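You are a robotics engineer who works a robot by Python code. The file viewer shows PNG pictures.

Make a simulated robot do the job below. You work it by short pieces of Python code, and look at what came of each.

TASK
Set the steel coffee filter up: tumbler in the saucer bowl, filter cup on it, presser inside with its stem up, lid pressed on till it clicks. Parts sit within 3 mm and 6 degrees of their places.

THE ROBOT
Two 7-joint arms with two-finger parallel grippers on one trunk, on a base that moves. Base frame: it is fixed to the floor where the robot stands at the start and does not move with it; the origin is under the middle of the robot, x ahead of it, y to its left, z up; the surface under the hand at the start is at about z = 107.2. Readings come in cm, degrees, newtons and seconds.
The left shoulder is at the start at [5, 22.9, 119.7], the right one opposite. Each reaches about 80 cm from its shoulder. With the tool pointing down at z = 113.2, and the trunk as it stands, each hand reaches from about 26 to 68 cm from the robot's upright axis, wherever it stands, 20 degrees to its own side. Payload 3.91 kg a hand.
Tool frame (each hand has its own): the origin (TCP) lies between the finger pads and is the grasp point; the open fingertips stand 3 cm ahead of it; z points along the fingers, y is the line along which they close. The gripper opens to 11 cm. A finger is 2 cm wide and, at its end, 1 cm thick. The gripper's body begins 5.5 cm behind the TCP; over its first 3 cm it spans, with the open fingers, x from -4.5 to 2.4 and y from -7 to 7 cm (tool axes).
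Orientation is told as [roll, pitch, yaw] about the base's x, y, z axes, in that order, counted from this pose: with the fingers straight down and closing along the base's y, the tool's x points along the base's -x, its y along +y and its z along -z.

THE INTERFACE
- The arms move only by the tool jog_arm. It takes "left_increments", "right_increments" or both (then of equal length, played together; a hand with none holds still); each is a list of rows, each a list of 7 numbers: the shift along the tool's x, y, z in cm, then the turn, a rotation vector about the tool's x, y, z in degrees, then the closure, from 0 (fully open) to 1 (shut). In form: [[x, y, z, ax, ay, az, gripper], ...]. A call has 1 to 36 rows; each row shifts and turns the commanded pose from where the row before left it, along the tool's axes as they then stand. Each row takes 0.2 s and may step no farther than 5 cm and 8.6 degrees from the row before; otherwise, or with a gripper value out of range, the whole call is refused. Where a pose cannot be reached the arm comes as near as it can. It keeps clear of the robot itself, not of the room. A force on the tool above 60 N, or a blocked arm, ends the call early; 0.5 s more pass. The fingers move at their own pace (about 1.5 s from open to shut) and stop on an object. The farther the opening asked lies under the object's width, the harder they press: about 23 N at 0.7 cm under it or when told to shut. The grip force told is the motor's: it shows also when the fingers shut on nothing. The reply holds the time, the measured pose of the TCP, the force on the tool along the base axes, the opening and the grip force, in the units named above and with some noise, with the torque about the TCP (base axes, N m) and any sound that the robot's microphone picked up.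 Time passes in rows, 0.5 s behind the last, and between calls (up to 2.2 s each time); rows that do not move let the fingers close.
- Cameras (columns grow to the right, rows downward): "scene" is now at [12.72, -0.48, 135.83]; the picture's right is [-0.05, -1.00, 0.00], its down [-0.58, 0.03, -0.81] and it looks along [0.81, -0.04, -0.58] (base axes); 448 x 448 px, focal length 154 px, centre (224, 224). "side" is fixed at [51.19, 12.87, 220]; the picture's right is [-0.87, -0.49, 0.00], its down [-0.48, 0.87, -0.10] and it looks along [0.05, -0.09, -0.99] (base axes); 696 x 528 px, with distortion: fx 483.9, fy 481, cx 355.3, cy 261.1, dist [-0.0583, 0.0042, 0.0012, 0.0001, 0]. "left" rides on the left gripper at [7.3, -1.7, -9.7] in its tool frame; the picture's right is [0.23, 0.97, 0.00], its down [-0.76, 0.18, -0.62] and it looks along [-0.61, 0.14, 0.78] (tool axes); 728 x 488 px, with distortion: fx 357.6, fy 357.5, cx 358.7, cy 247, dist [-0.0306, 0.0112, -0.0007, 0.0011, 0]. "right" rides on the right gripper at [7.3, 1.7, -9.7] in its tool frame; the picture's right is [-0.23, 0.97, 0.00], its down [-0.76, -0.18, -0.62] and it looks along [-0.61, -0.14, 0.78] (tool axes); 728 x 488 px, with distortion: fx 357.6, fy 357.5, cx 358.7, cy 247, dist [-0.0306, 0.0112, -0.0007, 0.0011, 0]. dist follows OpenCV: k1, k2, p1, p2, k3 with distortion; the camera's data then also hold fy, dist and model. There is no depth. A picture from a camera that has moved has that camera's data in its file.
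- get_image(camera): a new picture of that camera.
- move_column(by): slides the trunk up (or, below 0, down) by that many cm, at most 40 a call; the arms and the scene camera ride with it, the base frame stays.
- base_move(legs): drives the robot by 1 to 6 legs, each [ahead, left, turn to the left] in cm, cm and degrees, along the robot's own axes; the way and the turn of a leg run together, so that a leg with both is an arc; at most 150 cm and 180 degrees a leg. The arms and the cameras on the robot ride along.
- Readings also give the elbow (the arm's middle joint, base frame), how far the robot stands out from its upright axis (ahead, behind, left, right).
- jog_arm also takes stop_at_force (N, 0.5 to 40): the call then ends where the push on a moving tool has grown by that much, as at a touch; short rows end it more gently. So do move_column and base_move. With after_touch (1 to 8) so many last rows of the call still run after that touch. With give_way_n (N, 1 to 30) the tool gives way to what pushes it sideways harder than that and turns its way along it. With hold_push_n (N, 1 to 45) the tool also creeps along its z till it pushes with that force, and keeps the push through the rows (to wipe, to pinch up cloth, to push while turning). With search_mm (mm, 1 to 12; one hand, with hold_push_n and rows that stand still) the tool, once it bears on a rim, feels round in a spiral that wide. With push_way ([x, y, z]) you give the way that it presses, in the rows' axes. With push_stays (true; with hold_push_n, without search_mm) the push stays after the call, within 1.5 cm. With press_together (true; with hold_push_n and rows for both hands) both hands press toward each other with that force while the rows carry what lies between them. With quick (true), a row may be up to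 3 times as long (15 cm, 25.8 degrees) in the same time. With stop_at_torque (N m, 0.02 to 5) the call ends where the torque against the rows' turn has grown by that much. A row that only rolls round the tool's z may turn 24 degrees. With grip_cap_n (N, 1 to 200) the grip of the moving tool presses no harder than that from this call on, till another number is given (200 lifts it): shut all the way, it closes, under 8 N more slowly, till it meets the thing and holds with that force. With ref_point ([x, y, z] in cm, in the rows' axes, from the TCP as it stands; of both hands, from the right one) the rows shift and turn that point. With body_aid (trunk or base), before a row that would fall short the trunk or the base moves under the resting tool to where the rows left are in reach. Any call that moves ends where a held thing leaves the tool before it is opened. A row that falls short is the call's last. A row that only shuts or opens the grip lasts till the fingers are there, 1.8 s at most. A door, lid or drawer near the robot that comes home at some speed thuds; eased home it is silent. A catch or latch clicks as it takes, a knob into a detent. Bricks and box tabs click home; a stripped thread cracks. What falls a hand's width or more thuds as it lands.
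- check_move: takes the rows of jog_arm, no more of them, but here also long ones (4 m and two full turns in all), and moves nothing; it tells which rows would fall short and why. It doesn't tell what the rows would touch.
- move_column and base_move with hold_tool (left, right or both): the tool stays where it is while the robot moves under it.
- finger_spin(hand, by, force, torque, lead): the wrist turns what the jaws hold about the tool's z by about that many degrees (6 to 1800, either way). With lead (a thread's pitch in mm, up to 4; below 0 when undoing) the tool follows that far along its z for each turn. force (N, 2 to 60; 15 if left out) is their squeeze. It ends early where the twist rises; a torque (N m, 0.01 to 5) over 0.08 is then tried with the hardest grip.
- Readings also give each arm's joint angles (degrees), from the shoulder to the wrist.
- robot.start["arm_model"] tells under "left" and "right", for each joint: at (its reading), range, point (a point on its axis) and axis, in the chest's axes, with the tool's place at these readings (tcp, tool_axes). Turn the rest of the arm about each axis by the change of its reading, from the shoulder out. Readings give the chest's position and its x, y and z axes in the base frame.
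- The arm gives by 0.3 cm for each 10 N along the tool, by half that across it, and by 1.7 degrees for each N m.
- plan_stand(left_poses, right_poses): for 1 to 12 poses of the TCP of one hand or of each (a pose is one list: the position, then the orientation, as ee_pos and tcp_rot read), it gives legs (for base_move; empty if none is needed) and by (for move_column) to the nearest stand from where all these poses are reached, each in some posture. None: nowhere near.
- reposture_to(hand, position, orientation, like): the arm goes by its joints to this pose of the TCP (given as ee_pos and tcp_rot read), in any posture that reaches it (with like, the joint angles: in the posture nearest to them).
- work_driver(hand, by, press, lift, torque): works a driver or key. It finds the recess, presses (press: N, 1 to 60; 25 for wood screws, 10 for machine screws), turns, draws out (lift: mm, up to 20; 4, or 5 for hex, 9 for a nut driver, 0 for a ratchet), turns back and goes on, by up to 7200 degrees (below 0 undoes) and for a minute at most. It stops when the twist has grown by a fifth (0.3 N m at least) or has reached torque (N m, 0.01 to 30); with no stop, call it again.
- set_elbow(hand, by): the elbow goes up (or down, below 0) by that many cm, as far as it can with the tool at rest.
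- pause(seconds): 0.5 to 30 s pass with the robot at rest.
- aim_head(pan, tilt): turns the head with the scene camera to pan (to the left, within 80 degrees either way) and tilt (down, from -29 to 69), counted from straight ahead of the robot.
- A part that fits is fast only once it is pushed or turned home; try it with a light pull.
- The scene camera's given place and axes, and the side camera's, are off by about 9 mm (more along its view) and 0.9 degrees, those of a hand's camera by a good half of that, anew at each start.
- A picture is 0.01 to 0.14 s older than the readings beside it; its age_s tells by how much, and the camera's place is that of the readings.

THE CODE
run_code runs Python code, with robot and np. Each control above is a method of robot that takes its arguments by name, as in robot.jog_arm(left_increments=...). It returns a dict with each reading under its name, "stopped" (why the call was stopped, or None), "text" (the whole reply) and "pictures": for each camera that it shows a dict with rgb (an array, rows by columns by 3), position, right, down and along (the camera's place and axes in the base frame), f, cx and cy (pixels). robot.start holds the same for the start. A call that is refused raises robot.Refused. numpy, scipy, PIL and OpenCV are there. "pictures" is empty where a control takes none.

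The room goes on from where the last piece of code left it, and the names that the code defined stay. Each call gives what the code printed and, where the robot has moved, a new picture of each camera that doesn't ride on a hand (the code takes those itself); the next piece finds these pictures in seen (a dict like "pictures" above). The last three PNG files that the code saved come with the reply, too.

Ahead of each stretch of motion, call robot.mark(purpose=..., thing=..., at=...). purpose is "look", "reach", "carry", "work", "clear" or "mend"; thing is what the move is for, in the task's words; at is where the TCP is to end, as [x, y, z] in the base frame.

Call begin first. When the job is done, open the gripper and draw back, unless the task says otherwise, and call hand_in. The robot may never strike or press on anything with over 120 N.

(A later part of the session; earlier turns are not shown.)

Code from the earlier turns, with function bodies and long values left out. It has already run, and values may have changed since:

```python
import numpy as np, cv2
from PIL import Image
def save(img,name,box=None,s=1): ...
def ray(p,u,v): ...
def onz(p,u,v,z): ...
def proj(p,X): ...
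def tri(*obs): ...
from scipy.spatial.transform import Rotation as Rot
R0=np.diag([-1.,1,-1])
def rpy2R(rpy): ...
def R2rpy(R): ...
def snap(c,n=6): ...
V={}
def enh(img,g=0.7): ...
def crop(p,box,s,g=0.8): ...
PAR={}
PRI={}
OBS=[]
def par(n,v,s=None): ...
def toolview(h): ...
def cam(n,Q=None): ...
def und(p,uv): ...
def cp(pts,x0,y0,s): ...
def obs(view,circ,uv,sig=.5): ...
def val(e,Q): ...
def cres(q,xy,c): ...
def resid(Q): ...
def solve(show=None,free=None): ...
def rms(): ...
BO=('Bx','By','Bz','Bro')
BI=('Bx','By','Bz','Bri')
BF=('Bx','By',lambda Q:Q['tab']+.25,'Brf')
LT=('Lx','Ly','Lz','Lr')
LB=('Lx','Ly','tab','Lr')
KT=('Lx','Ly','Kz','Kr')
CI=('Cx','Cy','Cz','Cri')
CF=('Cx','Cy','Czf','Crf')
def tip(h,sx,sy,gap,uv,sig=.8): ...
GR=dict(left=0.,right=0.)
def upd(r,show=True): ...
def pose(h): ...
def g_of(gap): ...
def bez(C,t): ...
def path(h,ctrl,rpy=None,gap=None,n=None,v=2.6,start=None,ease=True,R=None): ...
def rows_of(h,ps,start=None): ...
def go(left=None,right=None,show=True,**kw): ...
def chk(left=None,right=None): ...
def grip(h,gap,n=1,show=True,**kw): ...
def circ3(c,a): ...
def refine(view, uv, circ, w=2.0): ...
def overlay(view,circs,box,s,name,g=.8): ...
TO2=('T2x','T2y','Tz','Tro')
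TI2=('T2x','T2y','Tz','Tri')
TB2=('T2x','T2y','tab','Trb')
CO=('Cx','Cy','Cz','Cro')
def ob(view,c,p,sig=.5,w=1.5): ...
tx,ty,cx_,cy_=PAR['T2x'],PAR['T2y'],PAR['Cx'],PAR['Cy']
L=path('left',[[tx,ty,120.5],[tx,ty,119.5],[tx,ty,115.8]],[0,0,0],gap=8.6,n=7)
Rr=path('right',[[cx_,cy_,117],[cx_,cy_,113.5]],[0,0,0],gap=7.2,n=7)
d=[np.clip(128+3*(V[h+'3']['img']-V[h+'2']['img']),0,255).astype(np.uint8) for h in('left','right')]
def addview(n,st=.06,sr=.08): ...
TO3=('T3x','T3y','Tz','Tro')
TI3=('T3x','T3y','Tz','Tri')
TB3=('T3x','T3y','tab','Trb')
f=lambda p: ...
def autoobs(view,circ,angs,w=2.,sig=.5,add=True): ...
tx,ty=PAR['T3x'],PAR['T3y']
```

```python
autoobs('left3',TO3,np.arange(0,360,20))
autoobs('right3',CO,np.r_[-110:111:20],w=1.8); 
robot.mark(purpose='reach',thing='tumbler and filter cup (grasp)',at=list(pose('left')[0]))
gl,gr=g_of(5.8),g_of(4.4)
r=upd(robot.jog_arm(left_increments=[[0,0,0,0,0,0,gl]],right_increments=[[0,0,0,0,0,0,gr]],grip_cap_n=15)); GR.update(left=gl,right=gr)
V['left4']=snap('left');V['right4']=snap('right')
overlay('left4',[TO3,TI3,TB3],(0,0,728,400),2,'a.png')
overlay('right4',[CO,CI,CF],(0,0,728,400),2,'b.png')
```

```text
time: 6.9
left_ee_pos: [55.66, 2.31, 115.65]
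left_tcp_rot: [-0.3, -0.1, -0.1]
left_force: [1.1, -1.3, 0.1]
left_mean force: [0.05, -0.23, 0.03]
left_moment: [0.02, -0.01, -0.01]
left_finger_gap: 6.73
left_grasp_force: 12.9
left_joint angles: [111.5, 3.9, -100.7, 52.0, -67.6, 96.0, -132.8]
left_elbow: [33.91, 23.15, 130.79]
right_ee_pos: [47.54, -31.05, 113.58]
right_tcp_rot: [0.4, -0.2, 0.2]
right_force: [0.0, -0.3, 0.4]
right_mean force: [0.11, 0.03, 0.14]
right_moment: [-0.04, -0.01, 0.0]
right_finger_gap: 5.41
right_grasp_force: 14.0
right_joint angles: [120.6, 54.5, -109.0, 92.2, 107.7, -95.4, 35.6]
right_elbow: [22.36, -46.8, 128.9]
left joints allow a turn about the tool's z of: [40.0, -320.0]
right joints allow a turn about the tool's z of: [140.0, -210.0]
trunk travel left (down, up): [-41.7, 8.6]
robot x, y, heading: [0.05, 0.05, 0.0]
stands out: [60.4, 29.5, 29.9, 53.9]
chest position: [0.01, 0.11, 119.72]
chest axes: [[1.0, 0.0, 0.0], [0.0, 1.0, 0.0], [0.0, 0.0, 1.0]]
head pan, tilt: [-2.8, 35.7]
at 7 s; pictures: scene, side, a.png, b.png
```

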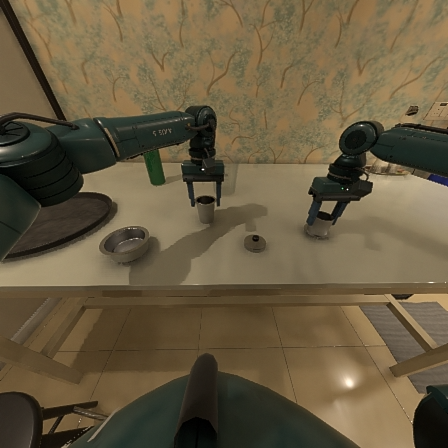

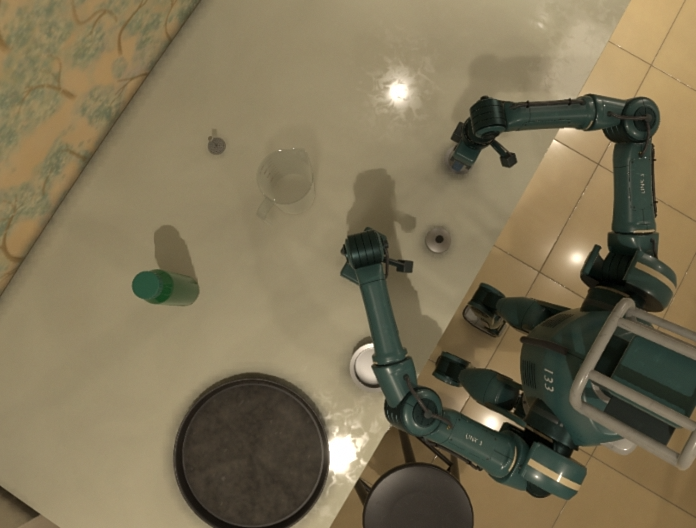

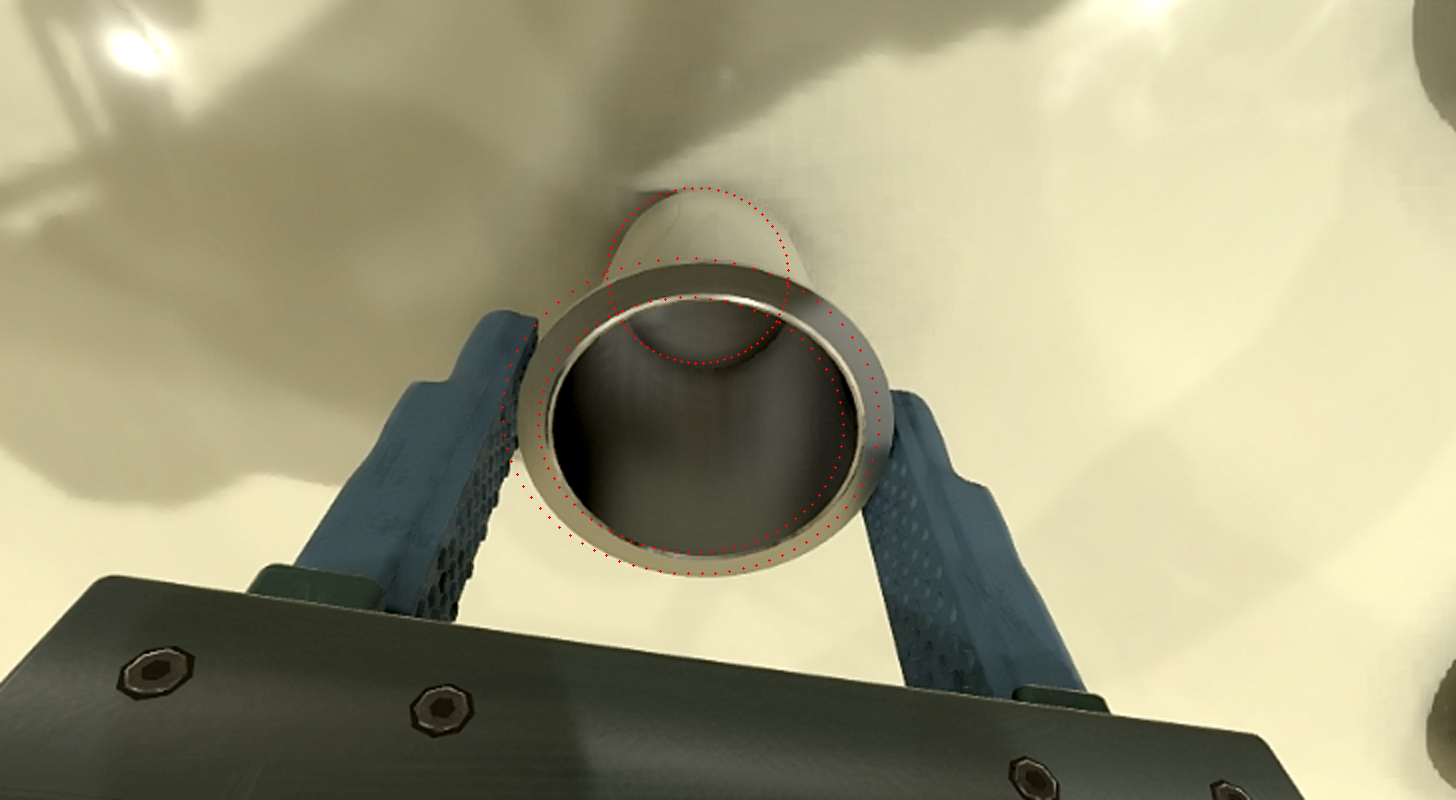

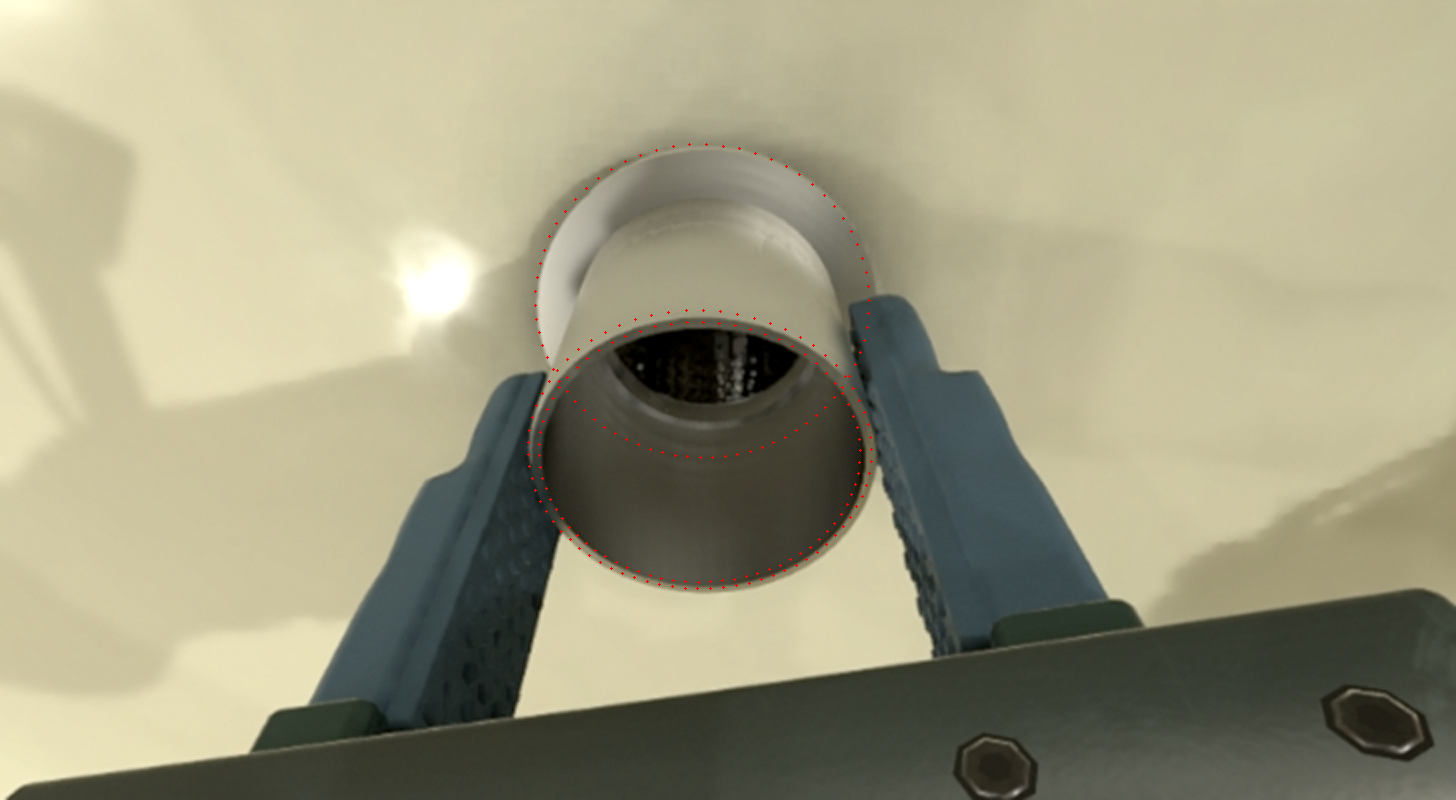

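```python
p0,_=pose('left'); b=np.array([PAR['Bx']+.03,PAR['By']-.18])
L=path('left',[[p0[0],p0[1],123],[*(p0[:2]+b)/2,124],[*b,125],[*b,123],[*b,117.3]],[0,0,0],n=14)
for q,_,_ in L: print(np.round(q,1),round(np.linalg.norm(q[:2]-b),1),'base z',round(q[2]-8.6,1))
robot.mark(purpose='carry',thing='tumbler',at=[*b,115.9])
go(L)
V['left5']=snap('left');addview('left5')
overlay('left5',[BO,BI,BF],(200,30,510,310),4,'a.png')
```

```text
[ 55.7   2.3 116. ] 23.5 base z 107.4
[ 55.5   2.5 117.2] 23.2 base z 108.6
[ 55.    3.2 118.8] 22.4 base z 110.2
[ 54.    4.7 120.4] 20.5 base z 111.8
[ 52.5   6.9 121.7] 17.9 base z 113.1
[ 50.6   9.4 122.7] 14.7 base z 114.1
[ 48.7  12.2 123.3] 11.3 base z 114.7
[ 46.7  15.  123.5] 7.9 base z 114.9
[ 44.8  17.7 123.4] 4.6 base z 114.8
[ 43.2  20.  122.5] 1.8 base z 113.9
[ 42.3  21.2 120.7] 0.3 base z 112.1
[ 42.2  21.5 118.8] 0.0 base z 110.2
[ 42.1  21.5 117.7] 0.0 base z 109.1
[ 42.1  21.5 117.3] 0.0 base z 108.7
time: 10.0
left_ee_pos: [42.1, 21.38, 117.2]
left_tcp_rot: [0.2, 0.1, -0.1]
left_force: [0.1, 0.6, -0.3]
left_moment: [0.02, 0.02, 0.03]
left_finger_gap: 6.73
left_grasp_force: 13.7
left_joint angles: [122.0, 48.2, -100.1, 103.7, -66.2, 98.9, -124.6]
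left_elbow: [23.91, 44.67, 130.87]
right_ee_pos: [47.55, -31.06, 113.58]
right_tcp_rot: [0.4, -0.2, 0.2]
right_force: [0.0, -0.3, -0.4]
right_moment: [0.04, 0.01, 0.01]
right_finger_gap: 5.41
right_grasp_force: 13.2
right_joint angles: [120.7, 54.4, -109.0, 92.2, 107.8, -95.4, 35.6]
right_elbow: [22.36, -46.8, 128.9]
left joints allow a turn about the tool's z of: [50.0, -310.0]
trunk travel left (down, up): [-41.7, 8.6]
robot x, y, heading: [0.05, 0.05, 0.0]
stands out: [52.2, 29.5, 51.3, 53.9]
chest position: [0.03, 0.07, 119.48]
chest axes: [[1.0, 0.0, -0.0001], [0.0, 1.0, 0.0], [0.0001, 0.0, 1.0]]
head pan, tilt: [-2.8, 35.7]
at 10 s; pictures: scene, side, a.png
```

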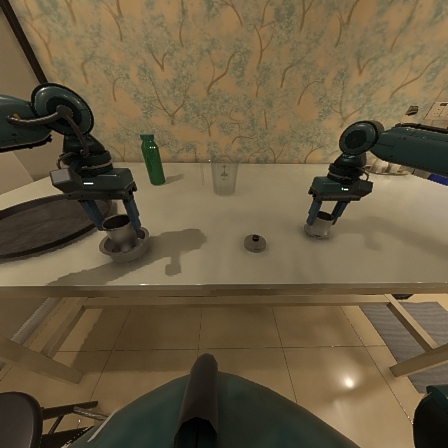

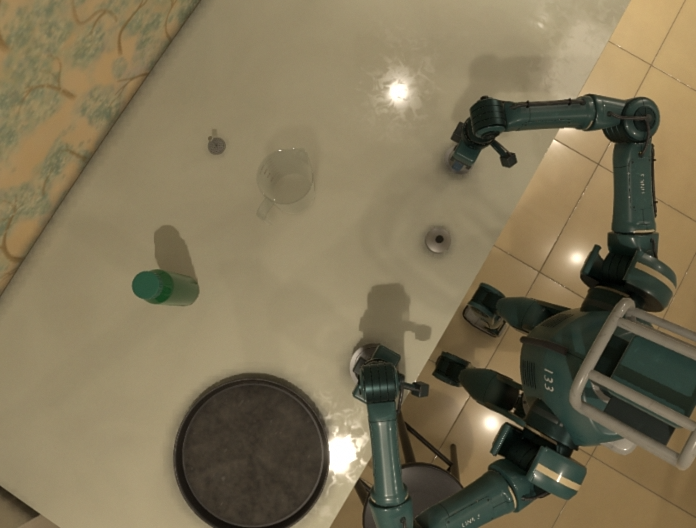

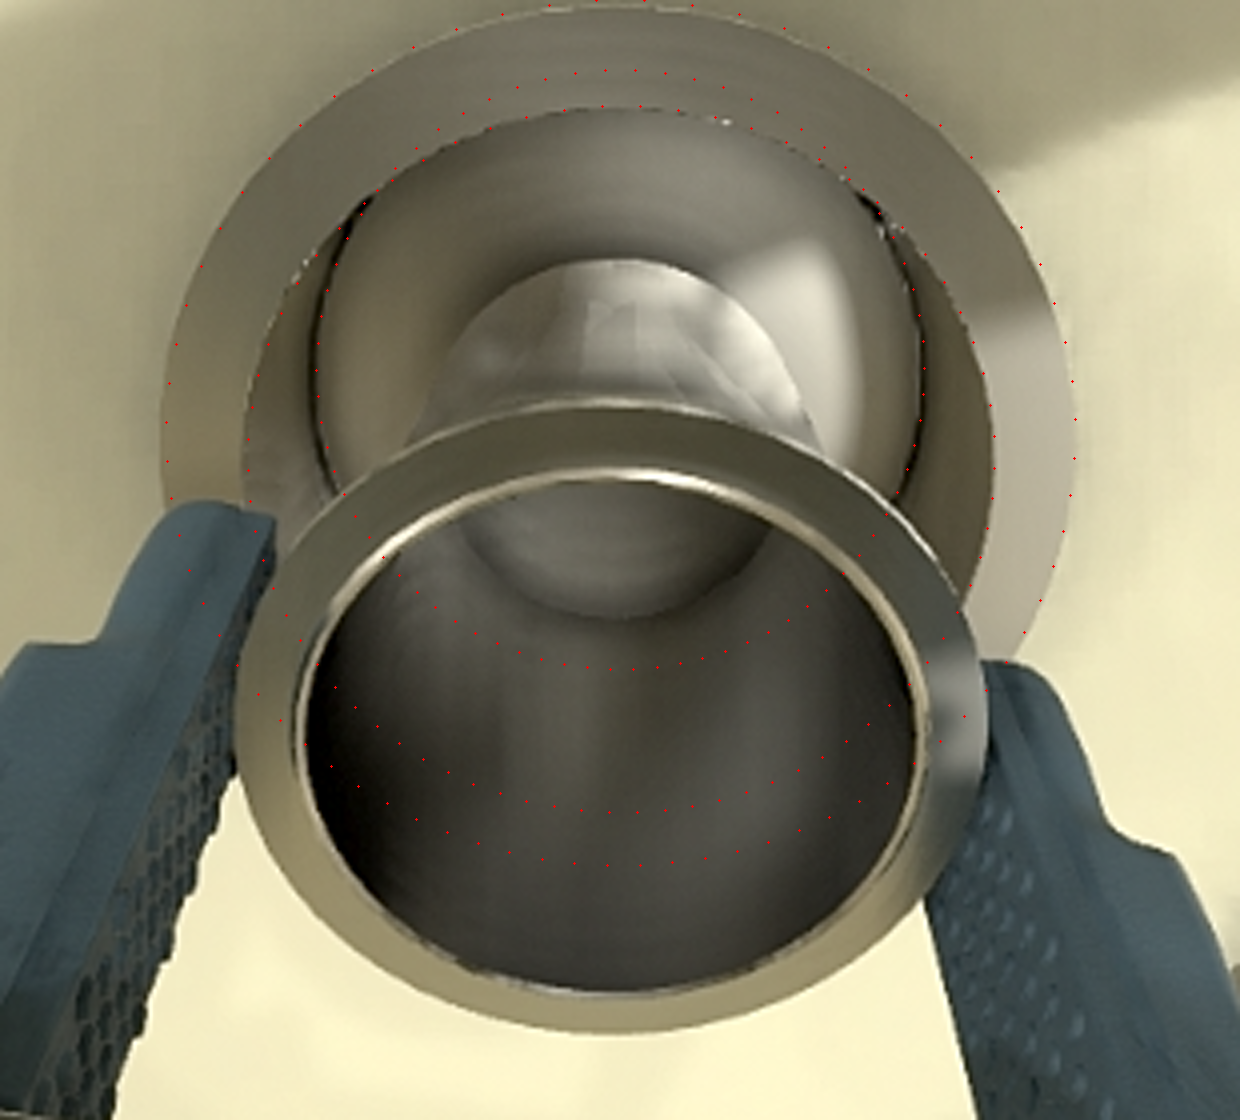

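```python
f=lambda p:cp(p,200,30,4)
autoobs('left5',BO,np.r_[90:271:12],w=2.5); autoobs('left5',BI,np.r_[80:130:10,235:275:10],w=2.5,sig=.8)
par('T5x',42.1,2);par('T5y',21.6,2);par('T5z',116.1,2);par('T5bx',42.1,2);par('T5by',21.6,2);par('Trf',2.3,.5)
TO5=('T5x','T5y','T5z','Tro');TB5=('T5bx','T5by',lambda Q:Q['T5z']-Q['Tz']+Q['tab'],'Trb');TF5=('T5bx','T5by',lambda Q:Q['T5z']-Q['Tz']+Q['tab']+.3,'Trf')
ob('left5',TO5,f([(245,790),(290,885),(370,965),(480,1018),(615,1034),(750,1013),(850,965),(915,905),(975,640),(420,441),(540,403)]))
ob('left5',TB5,f([(480,314),(520,280),(570,262),(620,258),(680,268),(730,295),(775,342)]))
obs('left5',TF5,f([(470,530),(520,587),(610,619),(700,598),(760,545)]),1)
autoobs('left3',TB3,np.r_[150:241:12],w=2)
obs('left3',('T3x','T3y',lambda Q:Q['tab']+.3,'Trf'),cp([(650,349),(700,364),(745,352),(775,326)],0,0,2),1)
solve(show=['tab','B','T','left'])
overlay('left5',[BO,BI,TO5,TB5,TF5],(200,30,510,310),4,'a.png')
print([round(PAR[f'left5_vt{i}'],2) for i in range(3)])
```

```text
cost 136.4 513
left_t0=0.22±0.03, left_r0=-0.04±0.12, left_t1=-0.08±0.04, left_r1=0.06±0.11, left_t2=0.12±0.10, left_r2=0.62±0.09, tab=107.13±0.10, Bx=42.14±0.07, By=21.63±0.06, Bz=110.90±0.11, Bro=5.41±0.02, Bri=4.47±0.02, Brf=4.24±0.03, Tx=47.75±0.07, Ty=2.83±0.04, Tz=114.53±0.10, Tro=3.40±0.01, Tri=2.77±0.01, Trb=2.44±0.02, T2x=53.86±0.08, T2y=2.22±0.05, T3x=55.61±0.07, T3y=2.29±0.05, T5x=42.09±0.07, T5y=21.55±0.05, T5z=116.17±0.11, T5bx=42.11±0.08, T5by=21.59±0.06, Trf=2.27±0.04
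[np.float64(-0.02), np.float64(0.0), np.float64(-0.1)]
at 10 s; pictures: a.png
```

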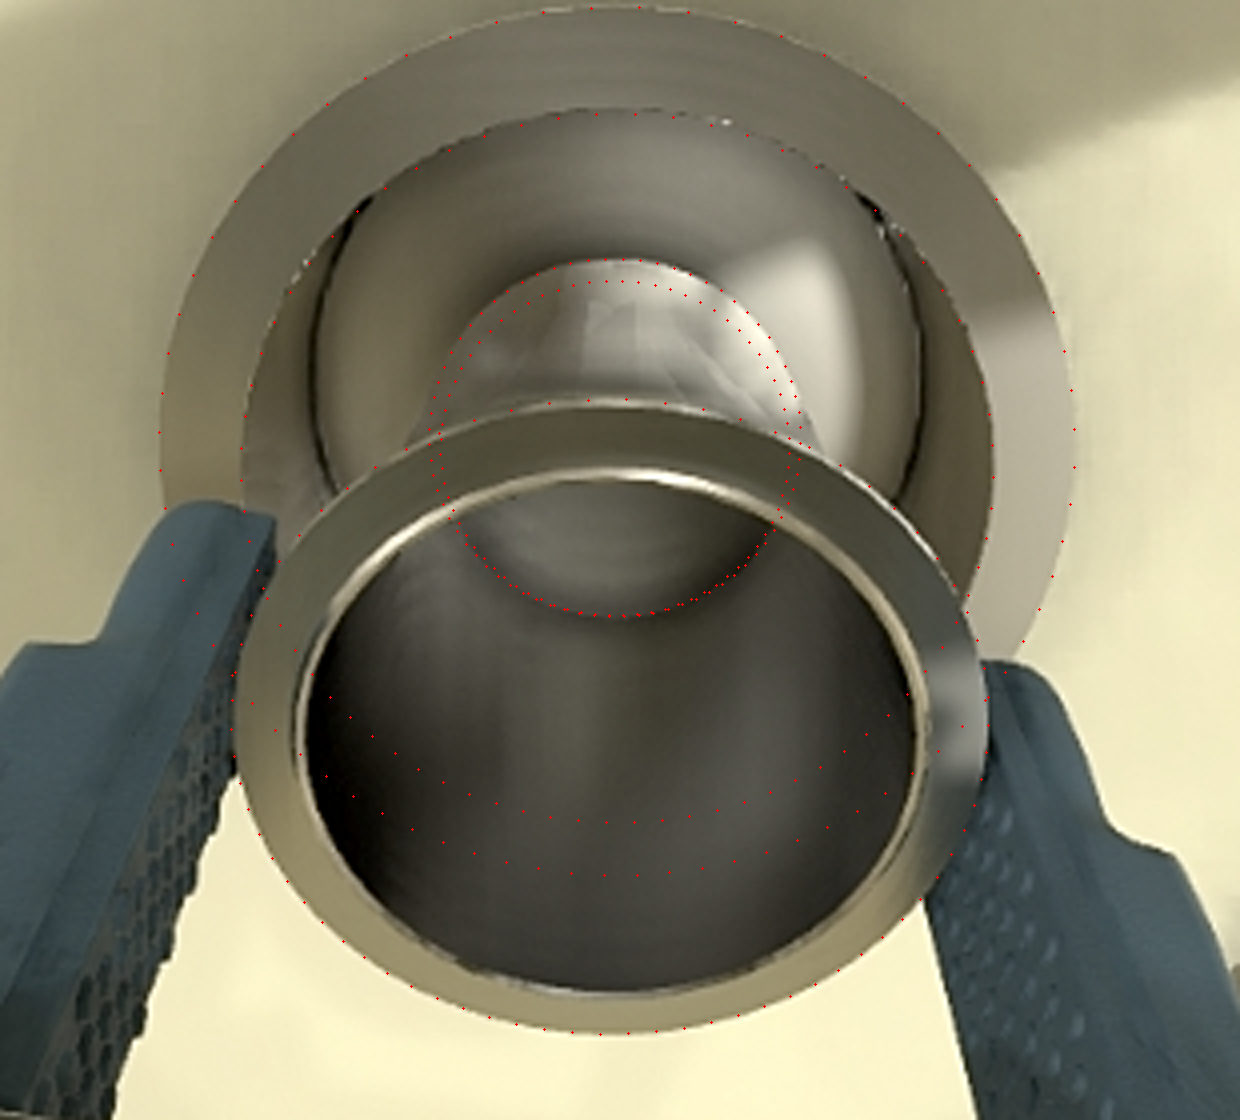

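```python
p0,R=pose('left'); xy=p0[:2]+[.03,.05]
L=[(np.r_[xy,z],R,GR['left']) for z in (116.75,116.35,116.1,115.95,115.82,115.7,115.6,115.5)]
robot.mark(purpose='carry',thing='tumbler',at=[*xy,115.85])
go(L,stop_at_force=2.5)
V['left6']=snap('left');addview('left6')
par('Sx',42.14,2);par('Sy',21.63,2);par('Sz',114.75,1);par('Sbx',42.14,2);par('Sby',21.63,2)
SO=('Sx','Sy','Sz','Tro');SB=('Sbx','Sby',lambda Q:Q['Sz']-Q['Tz']+Q['tab'],'Trb')
overlay('left6',[BO,BI,SO,SB],(200,20,510,310),4,'a.png')
```

```text
time: 11.8
left_ee_pos: [42.13, 21.55, 116.16]
left_tcp_rot: [0.2, 0.1, -0.1]
left_force: [0.1, -0.7, 0.3]
left_moment: [-0.02, -0.01, -0.02]
left_finger_gap: 6.73
left_grasp_force: 13.9
left_joint angles: [120.7, 48.9, -100.4, 105.0, -67.4, 97.6, -124.3]
left_elbow: [24.18, 45.32, 130.51]
right_ee_pos: [47.53, -31.06, 113.58]
right_tcp_rot: [0.3, -0.2, 0.1]
right_force: [-0.6, 0.6, -0.2]
right_moment: [-0.03, 0.01, -0.02]
right_finger_gap: 5.41
right_grasp_force: 13.5
right_joint angles: [120.7, 54.4, -109.0, 92.2, 107.8, -95.4, 35.6]
right_elbow: [22.36, -46.8, 128.9]
left joints allow a turn about the tool's z of: [50.0, -310.0]
trunk travel left (down, up): [-41.6, 8.7]
robot x, y, heading: [0.05, 0.05, 0.0]
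stands out: [52.2, 29.5, 51.5, 53.9]
chest position: [0.01, 0.07, 119.48]
chest axes: [[1.0, 0.0, 0.0001], [0.0, 1.0, 0.0], [-0.0001, 0.0, 1.0]]
head pan, tilt: [-2.8, 35.7]
stopped in row 6 (left hand): the force on the tool changed by as much as was asked; the commanded pose now lies on the row's line, as far along as the tool got
at 12 s; pictures: scene, side, a.png
```

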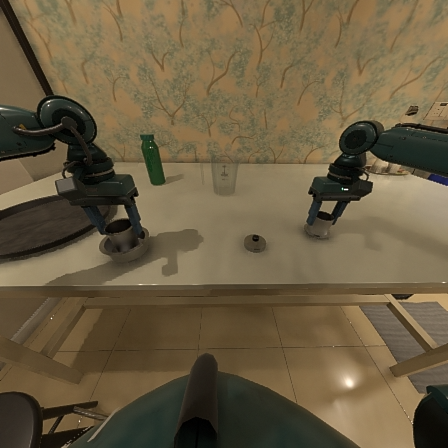

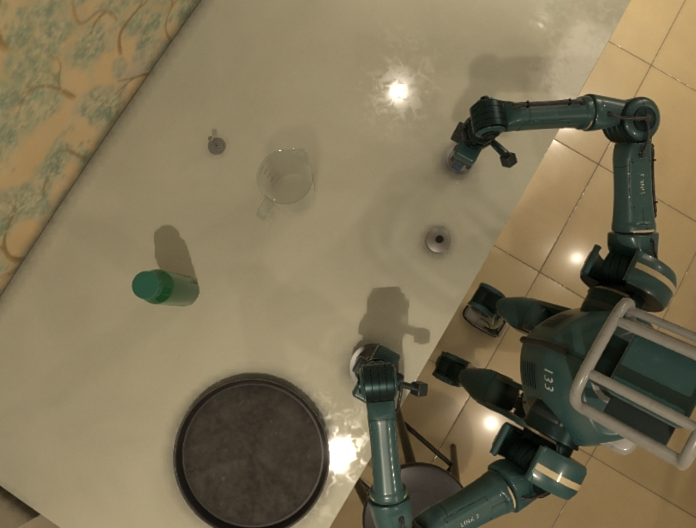

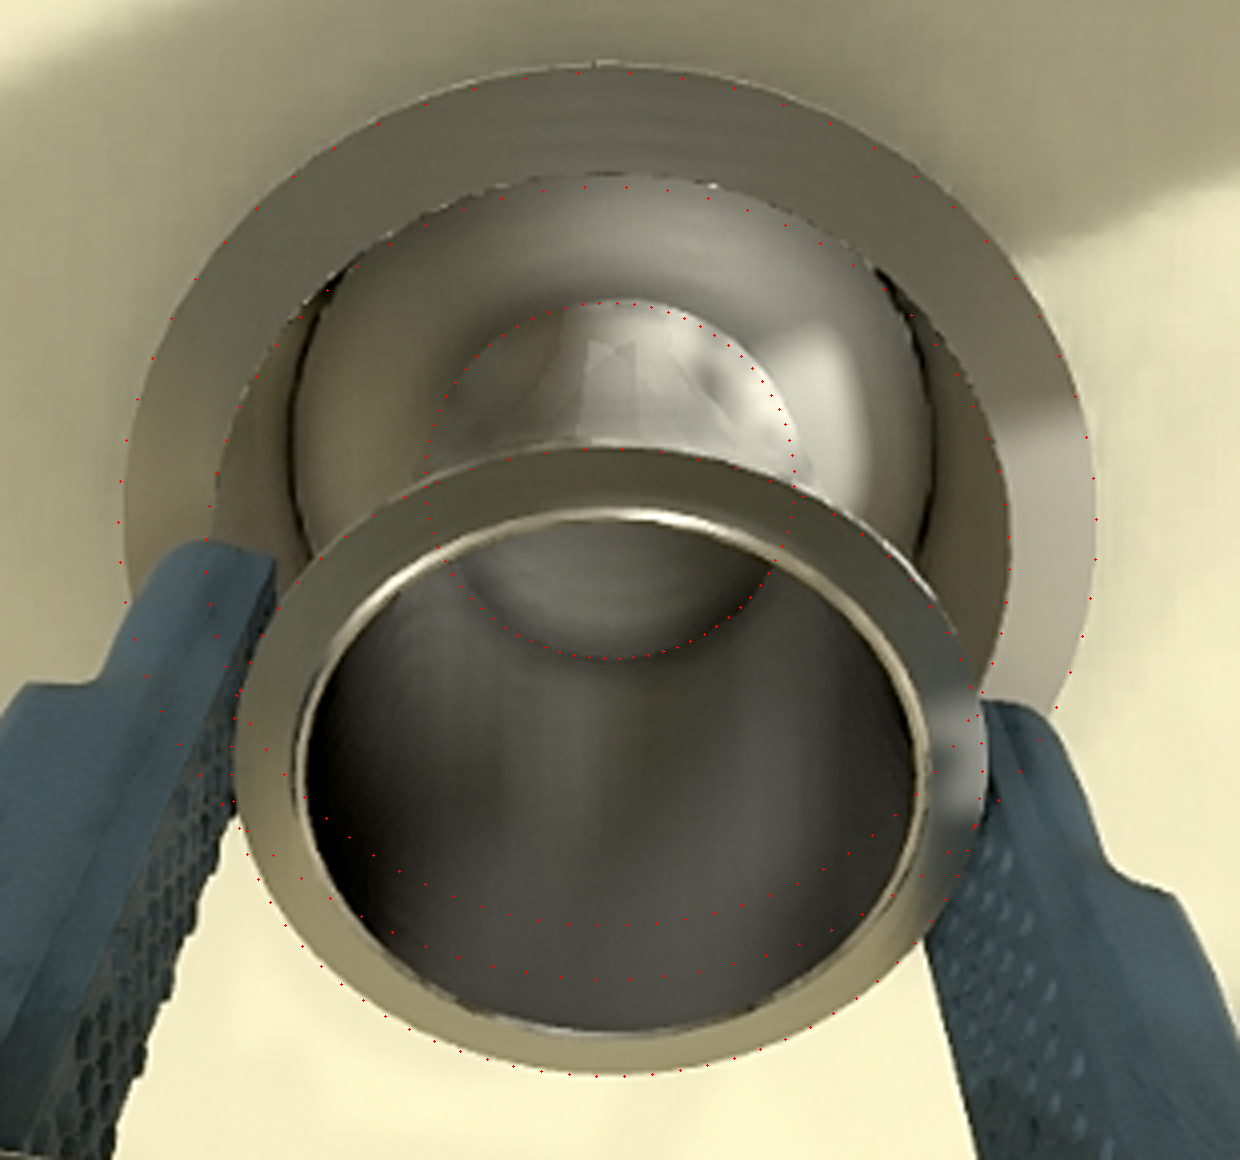

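```python
robot.mark(purpose='clear',thing='tumbler',at=list(pose('left')[0]))
grip('left',8.4)
V['left7']=snap('left');addview('left7')
for k in list(PAR):
    if k.startswith('left6_v'): PAR.pop(k);PRI.pop(k)
autoobs('left7',BO,np.r_[95:271:12],w=3.5)
autoobs('left7',SO,np.r_[0:360:15],w=4)
autoobs('left7',SB,np.r_[130:231:12],w=3)
solve(show=['tab','B','S','Tz'])
overlay('left7',[BO,BI,SO,SB],(200,20,510,310),4,'a.png')
print([round(PAR[f'left7_vt{i}'],2) for i in range(3)])
```

```text
time: 12.3
left_ee_pos: [42.13, 21.54, 116.16]
left_tcp_rot: [0.2, 0.1, -0.1]
left_force: [-0.1, 0.5, -0.1]
left_mean force: [0.01, 0.15, -0.09]
left_moment: [0.01, 0.0, 0.03]
left_finger_gap: 8.44
left_grasp_force: 0.1
left_joint angles: [120.7, 48.9, -100.4, 105.0, -67.4, 97.6, -124.3]
left_elbow: [24.18, 45.32, 130.51]
right_ee_pos: [47.54, -31.06, 113.58]
right_tcp_rot: [0.3, -0.2, 0.1]
right_force: [0.3, -0.1, 0.1]
right_mean force: [-0.26, 0.14, 0.1]
right_moment: [-0.01, 0.02, 0.04]
right_finger_gap: 5.41
right_grasp_force: 13.6
right_joint angles: [120.7, 54.4, -109.0, 92.2, 107.8, -95.4, 35.6]
right_elbow: [22.36, -46.8, 128.9]
left joints allow a turn about the tool's z of: [50.0, -310.0]
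trunk travel left (down, up): [-41.6, 8.7]
robot x, y, heading: [0.05, 0.05, 0.0]
stands out: [52.2, 29.5, 51.5, 53.9]
chest position: [0.02, 0.07, 119.48]
chest axes: [[1.0, 0.0, 0.0], [0.0, 1.0, 0.0], [0.0, 0.0, 1.0]]
head pan, tilt: [-2.8, 35.7]
cost 145.4 571
tab=107.11±0.10, Bx=42.13±0.07, By=21.64±0.05, Bz=110.87±0.10, Bro=5.42±0.02, Bri=4.48±0.02, Brf=4.24±0.03, Tz=114.52±0.10, Sx=42.12±0.07, Sy=21.67±0.04, Sz=114.83±0.11, Sbx=42.12±0.07, Sby=21.69±0.05
[np.float64(0.03), np.float64(-0.01), np.float64(0.05)]
at 12 s; pictures: scene, side, a.png
```

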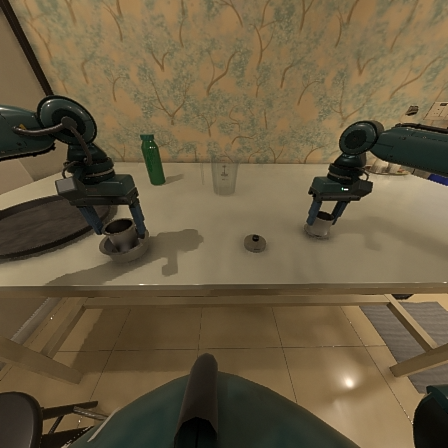

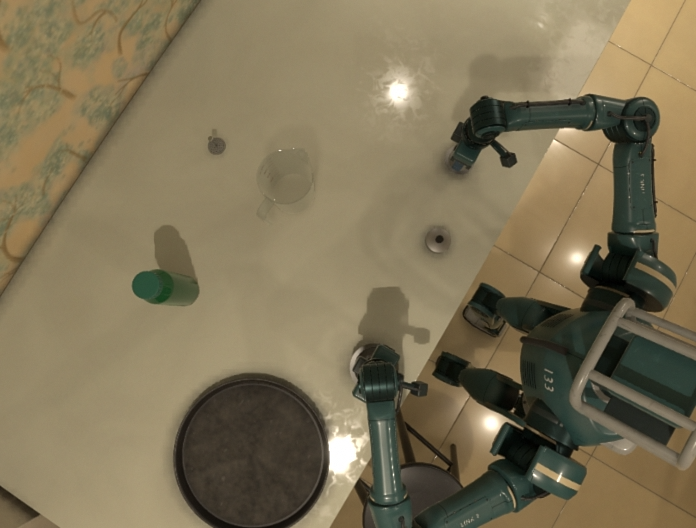

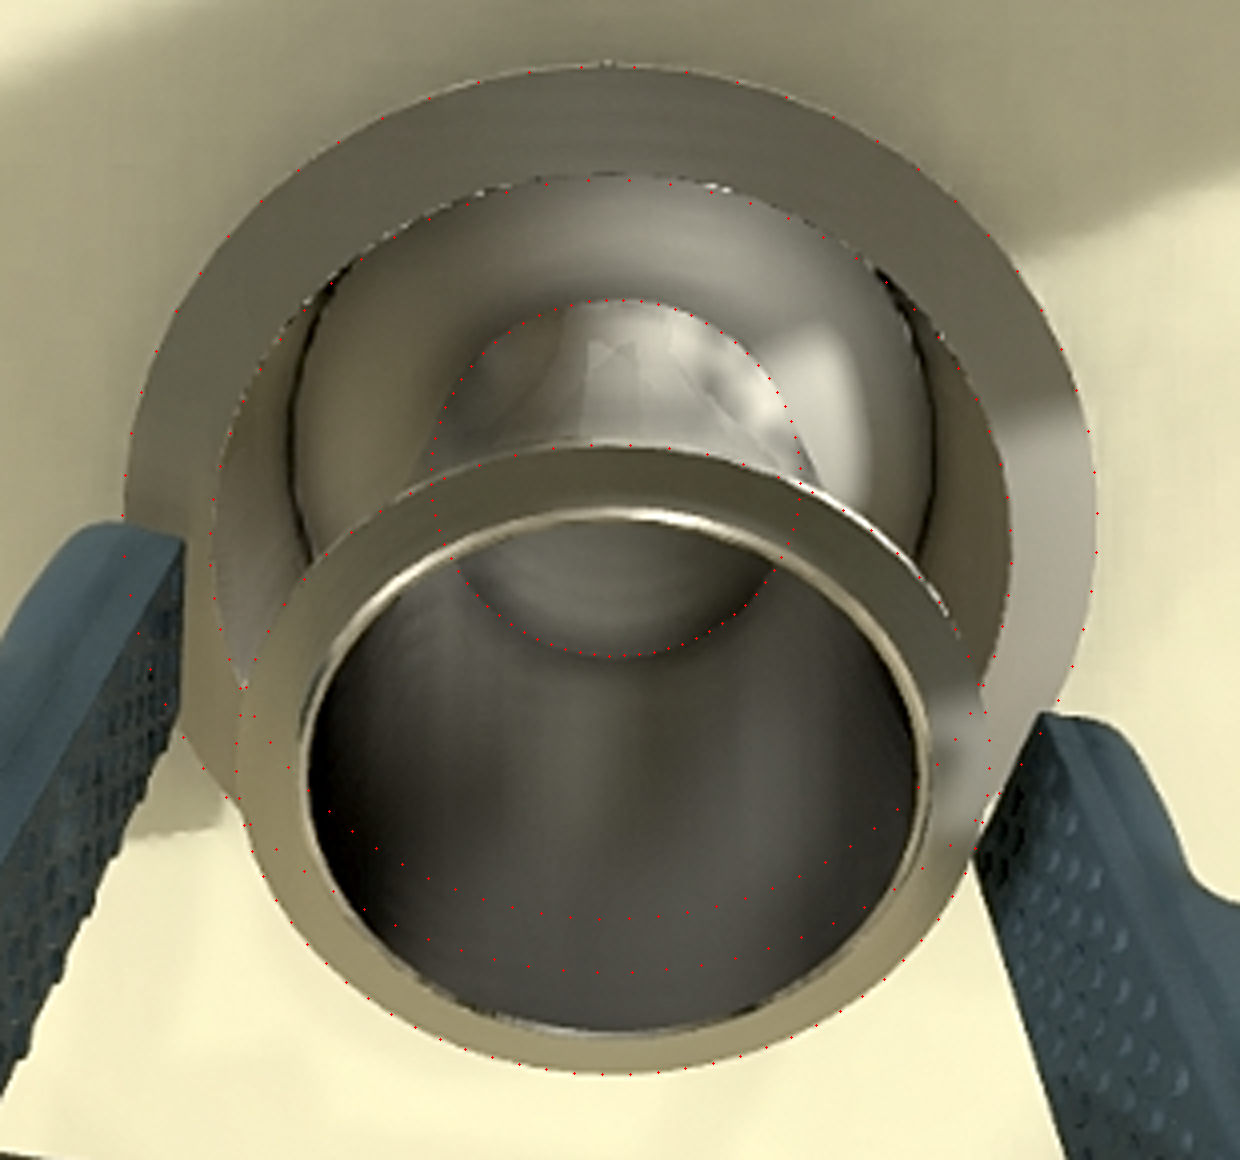

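```python
def emu(X,rpy,st,dz=8.5):
    Rz=Rot.from_euler('z',-st[2],degrees=True).as_matrix()
    return Rz@(np.array(X,float)-[st[0],st[1],dz])+[.05,.05,0], Rz@rpy2R(rpy)
for st in [(11,-8,70),(10,-10,70)]:
    print('stand',st)
    seqR=[([42.1,21.7,127],[0,0,70]),([42.1,21.7,120.5],[0,0,70]),([42.1,21.7,129],[0,0,70]),([70,0,133],[0,-15,45]),([90,-8,131],[0,-28,20]),([98,-6,120],[0,-25,20]),([99.55,-6.05,114.4],[0,-25,20]),([99.7,-6.05,114.4],[0,-20,20]),([90,-8,131],[0,-25,20]),([65,5,131],[0,-25,45]),([41.8,20.7,129],[0,-25,70]),([41.8,20.7,121.5],[0,-25,70]),([55,0,130],[0,-15,50])]
    chk(right=[(*emu(X,r,st),GR['right']) for X,r in seqR])
print(emu([42.1,21.7,128],[0,0,70],(11,-8,70))[0])
st=(11,-8,70)
Lq=[(np.array([42.1,21.5,121]),R0,.3),(np.array([42.97,-11.23,118]),R0,.6),(np.array([42.97,-11.23,111.7]),R0,.6),(np.array([38,12,119]),R0,.8),(*emu([42.1,21.7,130],[0,0,60],st),.8),(*emu([42.1,21.7,123.5],[0,0,60],st),.8)]
Rq=[(*pose('right'),GR['right'])]*3+[(*emu([60,0,130],[0,-15,50],st),.5)]*3
chk(Lq,Rq)
```

```text
stand (11, -8, 70)
right hand would fall short: row 4, 5, 6, 7, 8, 9, 10, 13 (row 4: joint 1, 6 at its end (1 is at the shoulder); short by 13.0 cm and 10.0 degrees; another posture of the arm reaches the last pose; with body_aid the robot looks for a place from which the rows are in reach)
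stand (10, -10, 70)
right hand would fall short: row 4, 5, 6, 7, 8, 13 (row 4: joint 1, 6 at its end (1 is at the shoulder); short by 10.1 cm and 8.0 degrees; another posture of the arm reaches the last pose; with body_aid the robot looks for a place from which the rows are in reach)
[ 38.59569729 -19.01644225 119.5       ]
left hand would fall short: row 5 (row 5: the arm would meet the robot's body; short by 1.0 cm and 0.0 degrees; another posture of the arm reaches the last pose; with body_aid the robot looks for a place from which the rows are in reach)
right hand would fall short: row 4, 5, 6 (row 4: joint 6 at its end (1 is at the shoulder); short by 7.4 cm and 7.0 degrees; another posture of the arm reaches the last pose; with body_aid the robot looks for a place from which the rows are in reach)
at 12 s; pictures: scene, side
```

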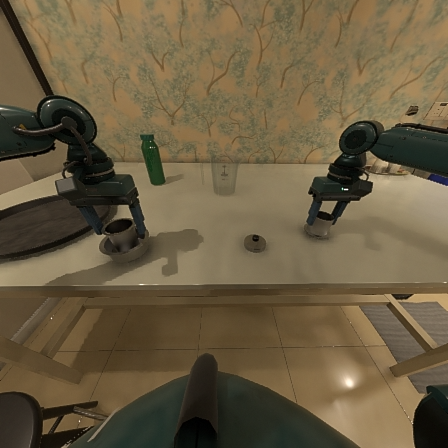

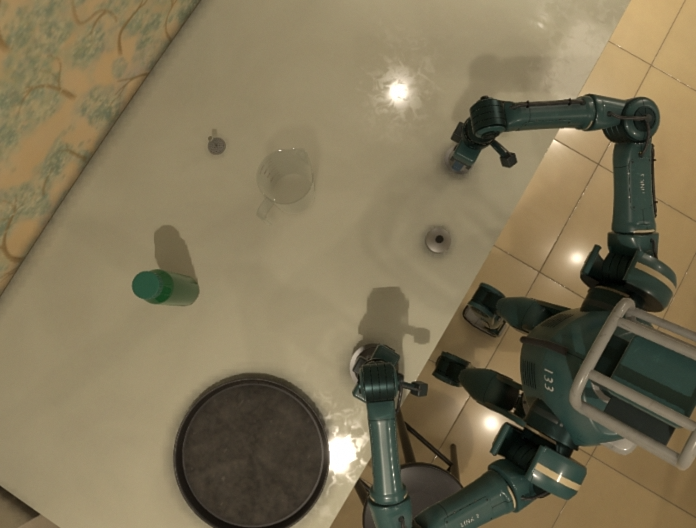

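```python
sc,sd_=cam('scene0'),cam('side0')
print([np.round(onz(sd_,u,v,107.1),1) for u,v in [(560,116),(490,245),(400,410)]],[np.round(onz(sc,u,v,107.1),1) for u,v in [(0,286),(224,285),(447,282)]])
print(np.round(onz(cam('left0'),745/1.5,2/1.5,107.1),1),np.round(onz(cam('right0'),200/1.5,0,107.1),1))
for st in [(11,-6,60),(11,-10,60),(11,-4,55),(11,-8,55),(11.5,-4,50),(11.5,-8,50),(12,-3,45)]:
    print('stand',st,np.round(emu([42.1,21.7,128],[0,0,70],st)[0],1))
    seqR=[([42.1,21.7,127],[0,0,60]),([42.1,21.7,120.5],[0,0,60]),([42.1,21.7,126],[0,0,60]),([62,17,127],[0,-15,45]),([82,4,128],[0,-25,30]),([94,-6,128],[0,-28,20]),([98,-6,120],[0,-25,20]),([99.55,-6.05,114.4],[0,-25,20]),([99.55,-6.05,117],[0,-25,20]),([94,-6,128],[0,-25,20]),([82,4,131],[0,-25,30]),([62,17,131],[0,-25,45]),([41.8,20.7,129],[0,-25,60]),([41.8,20.7,121.5],[0,-25,60]),([41.8,20.7,127],[0,-25,60]),([60,10,128],[0,-20,45])]
    chk(right=[(*emu(X,r,st),GR['right']) for X,r in seqR])
    Lq=[(np.array([42.1,21.5,121]),R0,.3),(np.array([42.97,-11.23,118]),R0,.6),(np.array([42.97,-11.23,111.7]),R0,.6),(np.array([38,12,119]),R0,.8),(*emu([42.1,21.7,128],[0,0,55],st),.8),(*emu([42.1,21.7,123.5],[0,0,55],st),.8)]
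    chk(Lq)
```

```text
[array([ 31. , -53.8, 107.1]), array([ 31.5, -16.4, 107.1]), array([ 31.8,  27.6, 107.1])] [array([ 32.5,  43.4, 107.1]), array([ 30.9,  -2.3, 107.1]), array([ 29.6, -51.3, 107.1])]
[ 32.2  22.  107.1] [ 30.6 -29.8 107.1]
stand (11, -6, 60) [ 39.6 -13.  119.5]
every row is in reach
every row is in reach
stand (11, -10, 60) [ 43.1 -11.  119.5]
every row is in reach
every row is in reach
stand (11, -4, 55) [ 38.9 -10.7 119.5]
every row is in reach
every row is in reach
stand (11, -8, 55) [ 42.2  -8.4 119.5]
every row is in reach
every row is in reach
stand (11.5, -4, 50) [ 39.4  -6.9 119.5]
every row is in reach
every row is in reach
stand (11.5, -8, 50) [ 42.5  -4.3 119.5]
every row is in reach
every row is in reach
stand (12, -3, 45) [ 38.8  -3.8 119.5]
every row is in reach
every row is in reach
at 12 s; pictures: scene, side
```

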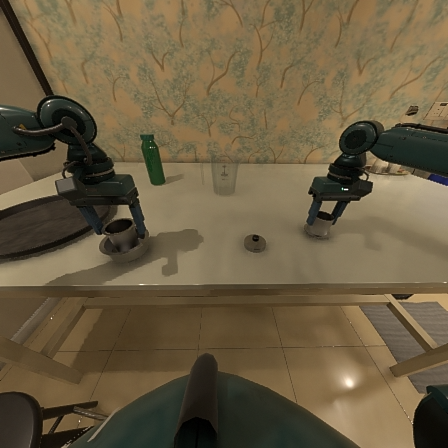

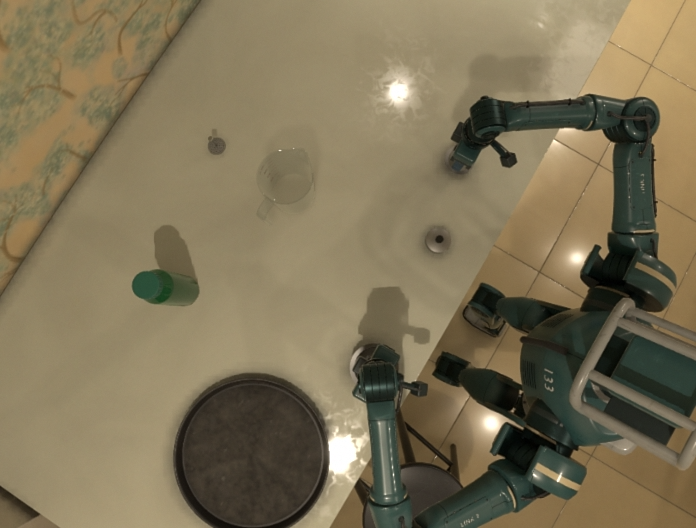

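```python
p0,_=pose('left'); l=np.array([PAR['Lx'],PAR['Ly']-.12])
L=path('left',[[*p0[:2],123],[*p0[:2],125],[*p0[:2],125],[*l,122],[*l,115.5]],[0,0,0],n=16)
g0=GR['left'];g1=g_of(4.6)
L=[(q,R,g0+(g1-g0)*np.clip((i-4)/9,0,1)) for i,(q,R,_) in enumerate(L)]
print([tuple(np.round(q,1)) for q,_,_ in L[:6]])
assert all(abs(q[1]-p0[1])<.3 or q[2]>118.6 for q,_,_ in L[:7])
robot.mark(purpose='reach',thing='lid',at=[*l,111.9])
go(L)
V['left8']=snap('left');addview('left8')
overlay('left8',[LT,LB,KT],(230,60,480,260),6,'a.png')
```

```text
[(np.float64(42.1), np.float64(21.5), np.float64(116.6)), (np.float64(42.1), np.float64(21.5), np.float64(117.7)), (np.float64(42.1), np.float64(21.5), np.float64(119.6)), (np.float64(42.1), np.float64(21.0), np.float64(122.1)), (np.float64(42.2), np.float64(18.4), np.float64(123.5)), (np.float64(42.3), np.float64(14.8), np.float64(123.6))]
time: 16.0
left_ee_pos: [43.14, -11.35, 115.32]
left_tcp_rot: [0.0, -0.1, -0.1]
left_force: [-0.1, -0.1, 0.4]
left_moment: [-0.02, -0.01, 0.02]
left_finger_gap: 4.57
left_grasp_force: 0.0
left_joint angles: [116.9, -8.1, -98.1, 65.9, -61.1, 90.6, -107.7]
left_elbow: [32.03, 16.81, 133.15]
right_ee_pos: [47.55, -31.06, 113.58]
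right_tcp_rot: [0.3, -0.2, 0.1]
right_force: [-0.2, -0.4, 0.0]
right_moment: [-0.03, -0.02, 0.01]
right_finger_gap: 5.41
right_grasp_force: 13.6
right_joint angles: [120.7, 54.4, -109.0, 92.2, 107.7, -95.4, 35.6]
right_elbow: [22.36, -46.8, 128.9]
left joints allow a turn about the tool's z of: [60.0, -240.0]
trunk travel left (down, up): [-41.6, 8.7]
robot x, y, heading: [0.05, 0.05, 0.0]
stands out: [52.2, 29.5, 29.5, 53.9]
chest position: [0.02, 0.07, 119.49]
chest axes: [[1.0, 0.0, 0.0], [0.0, 1.0, 0.0], [0.0, 0.0, 1.0]]
head pan, tilt: [-2.8, 35.7]
at 16 s; pictures: scene, side, a.png
```

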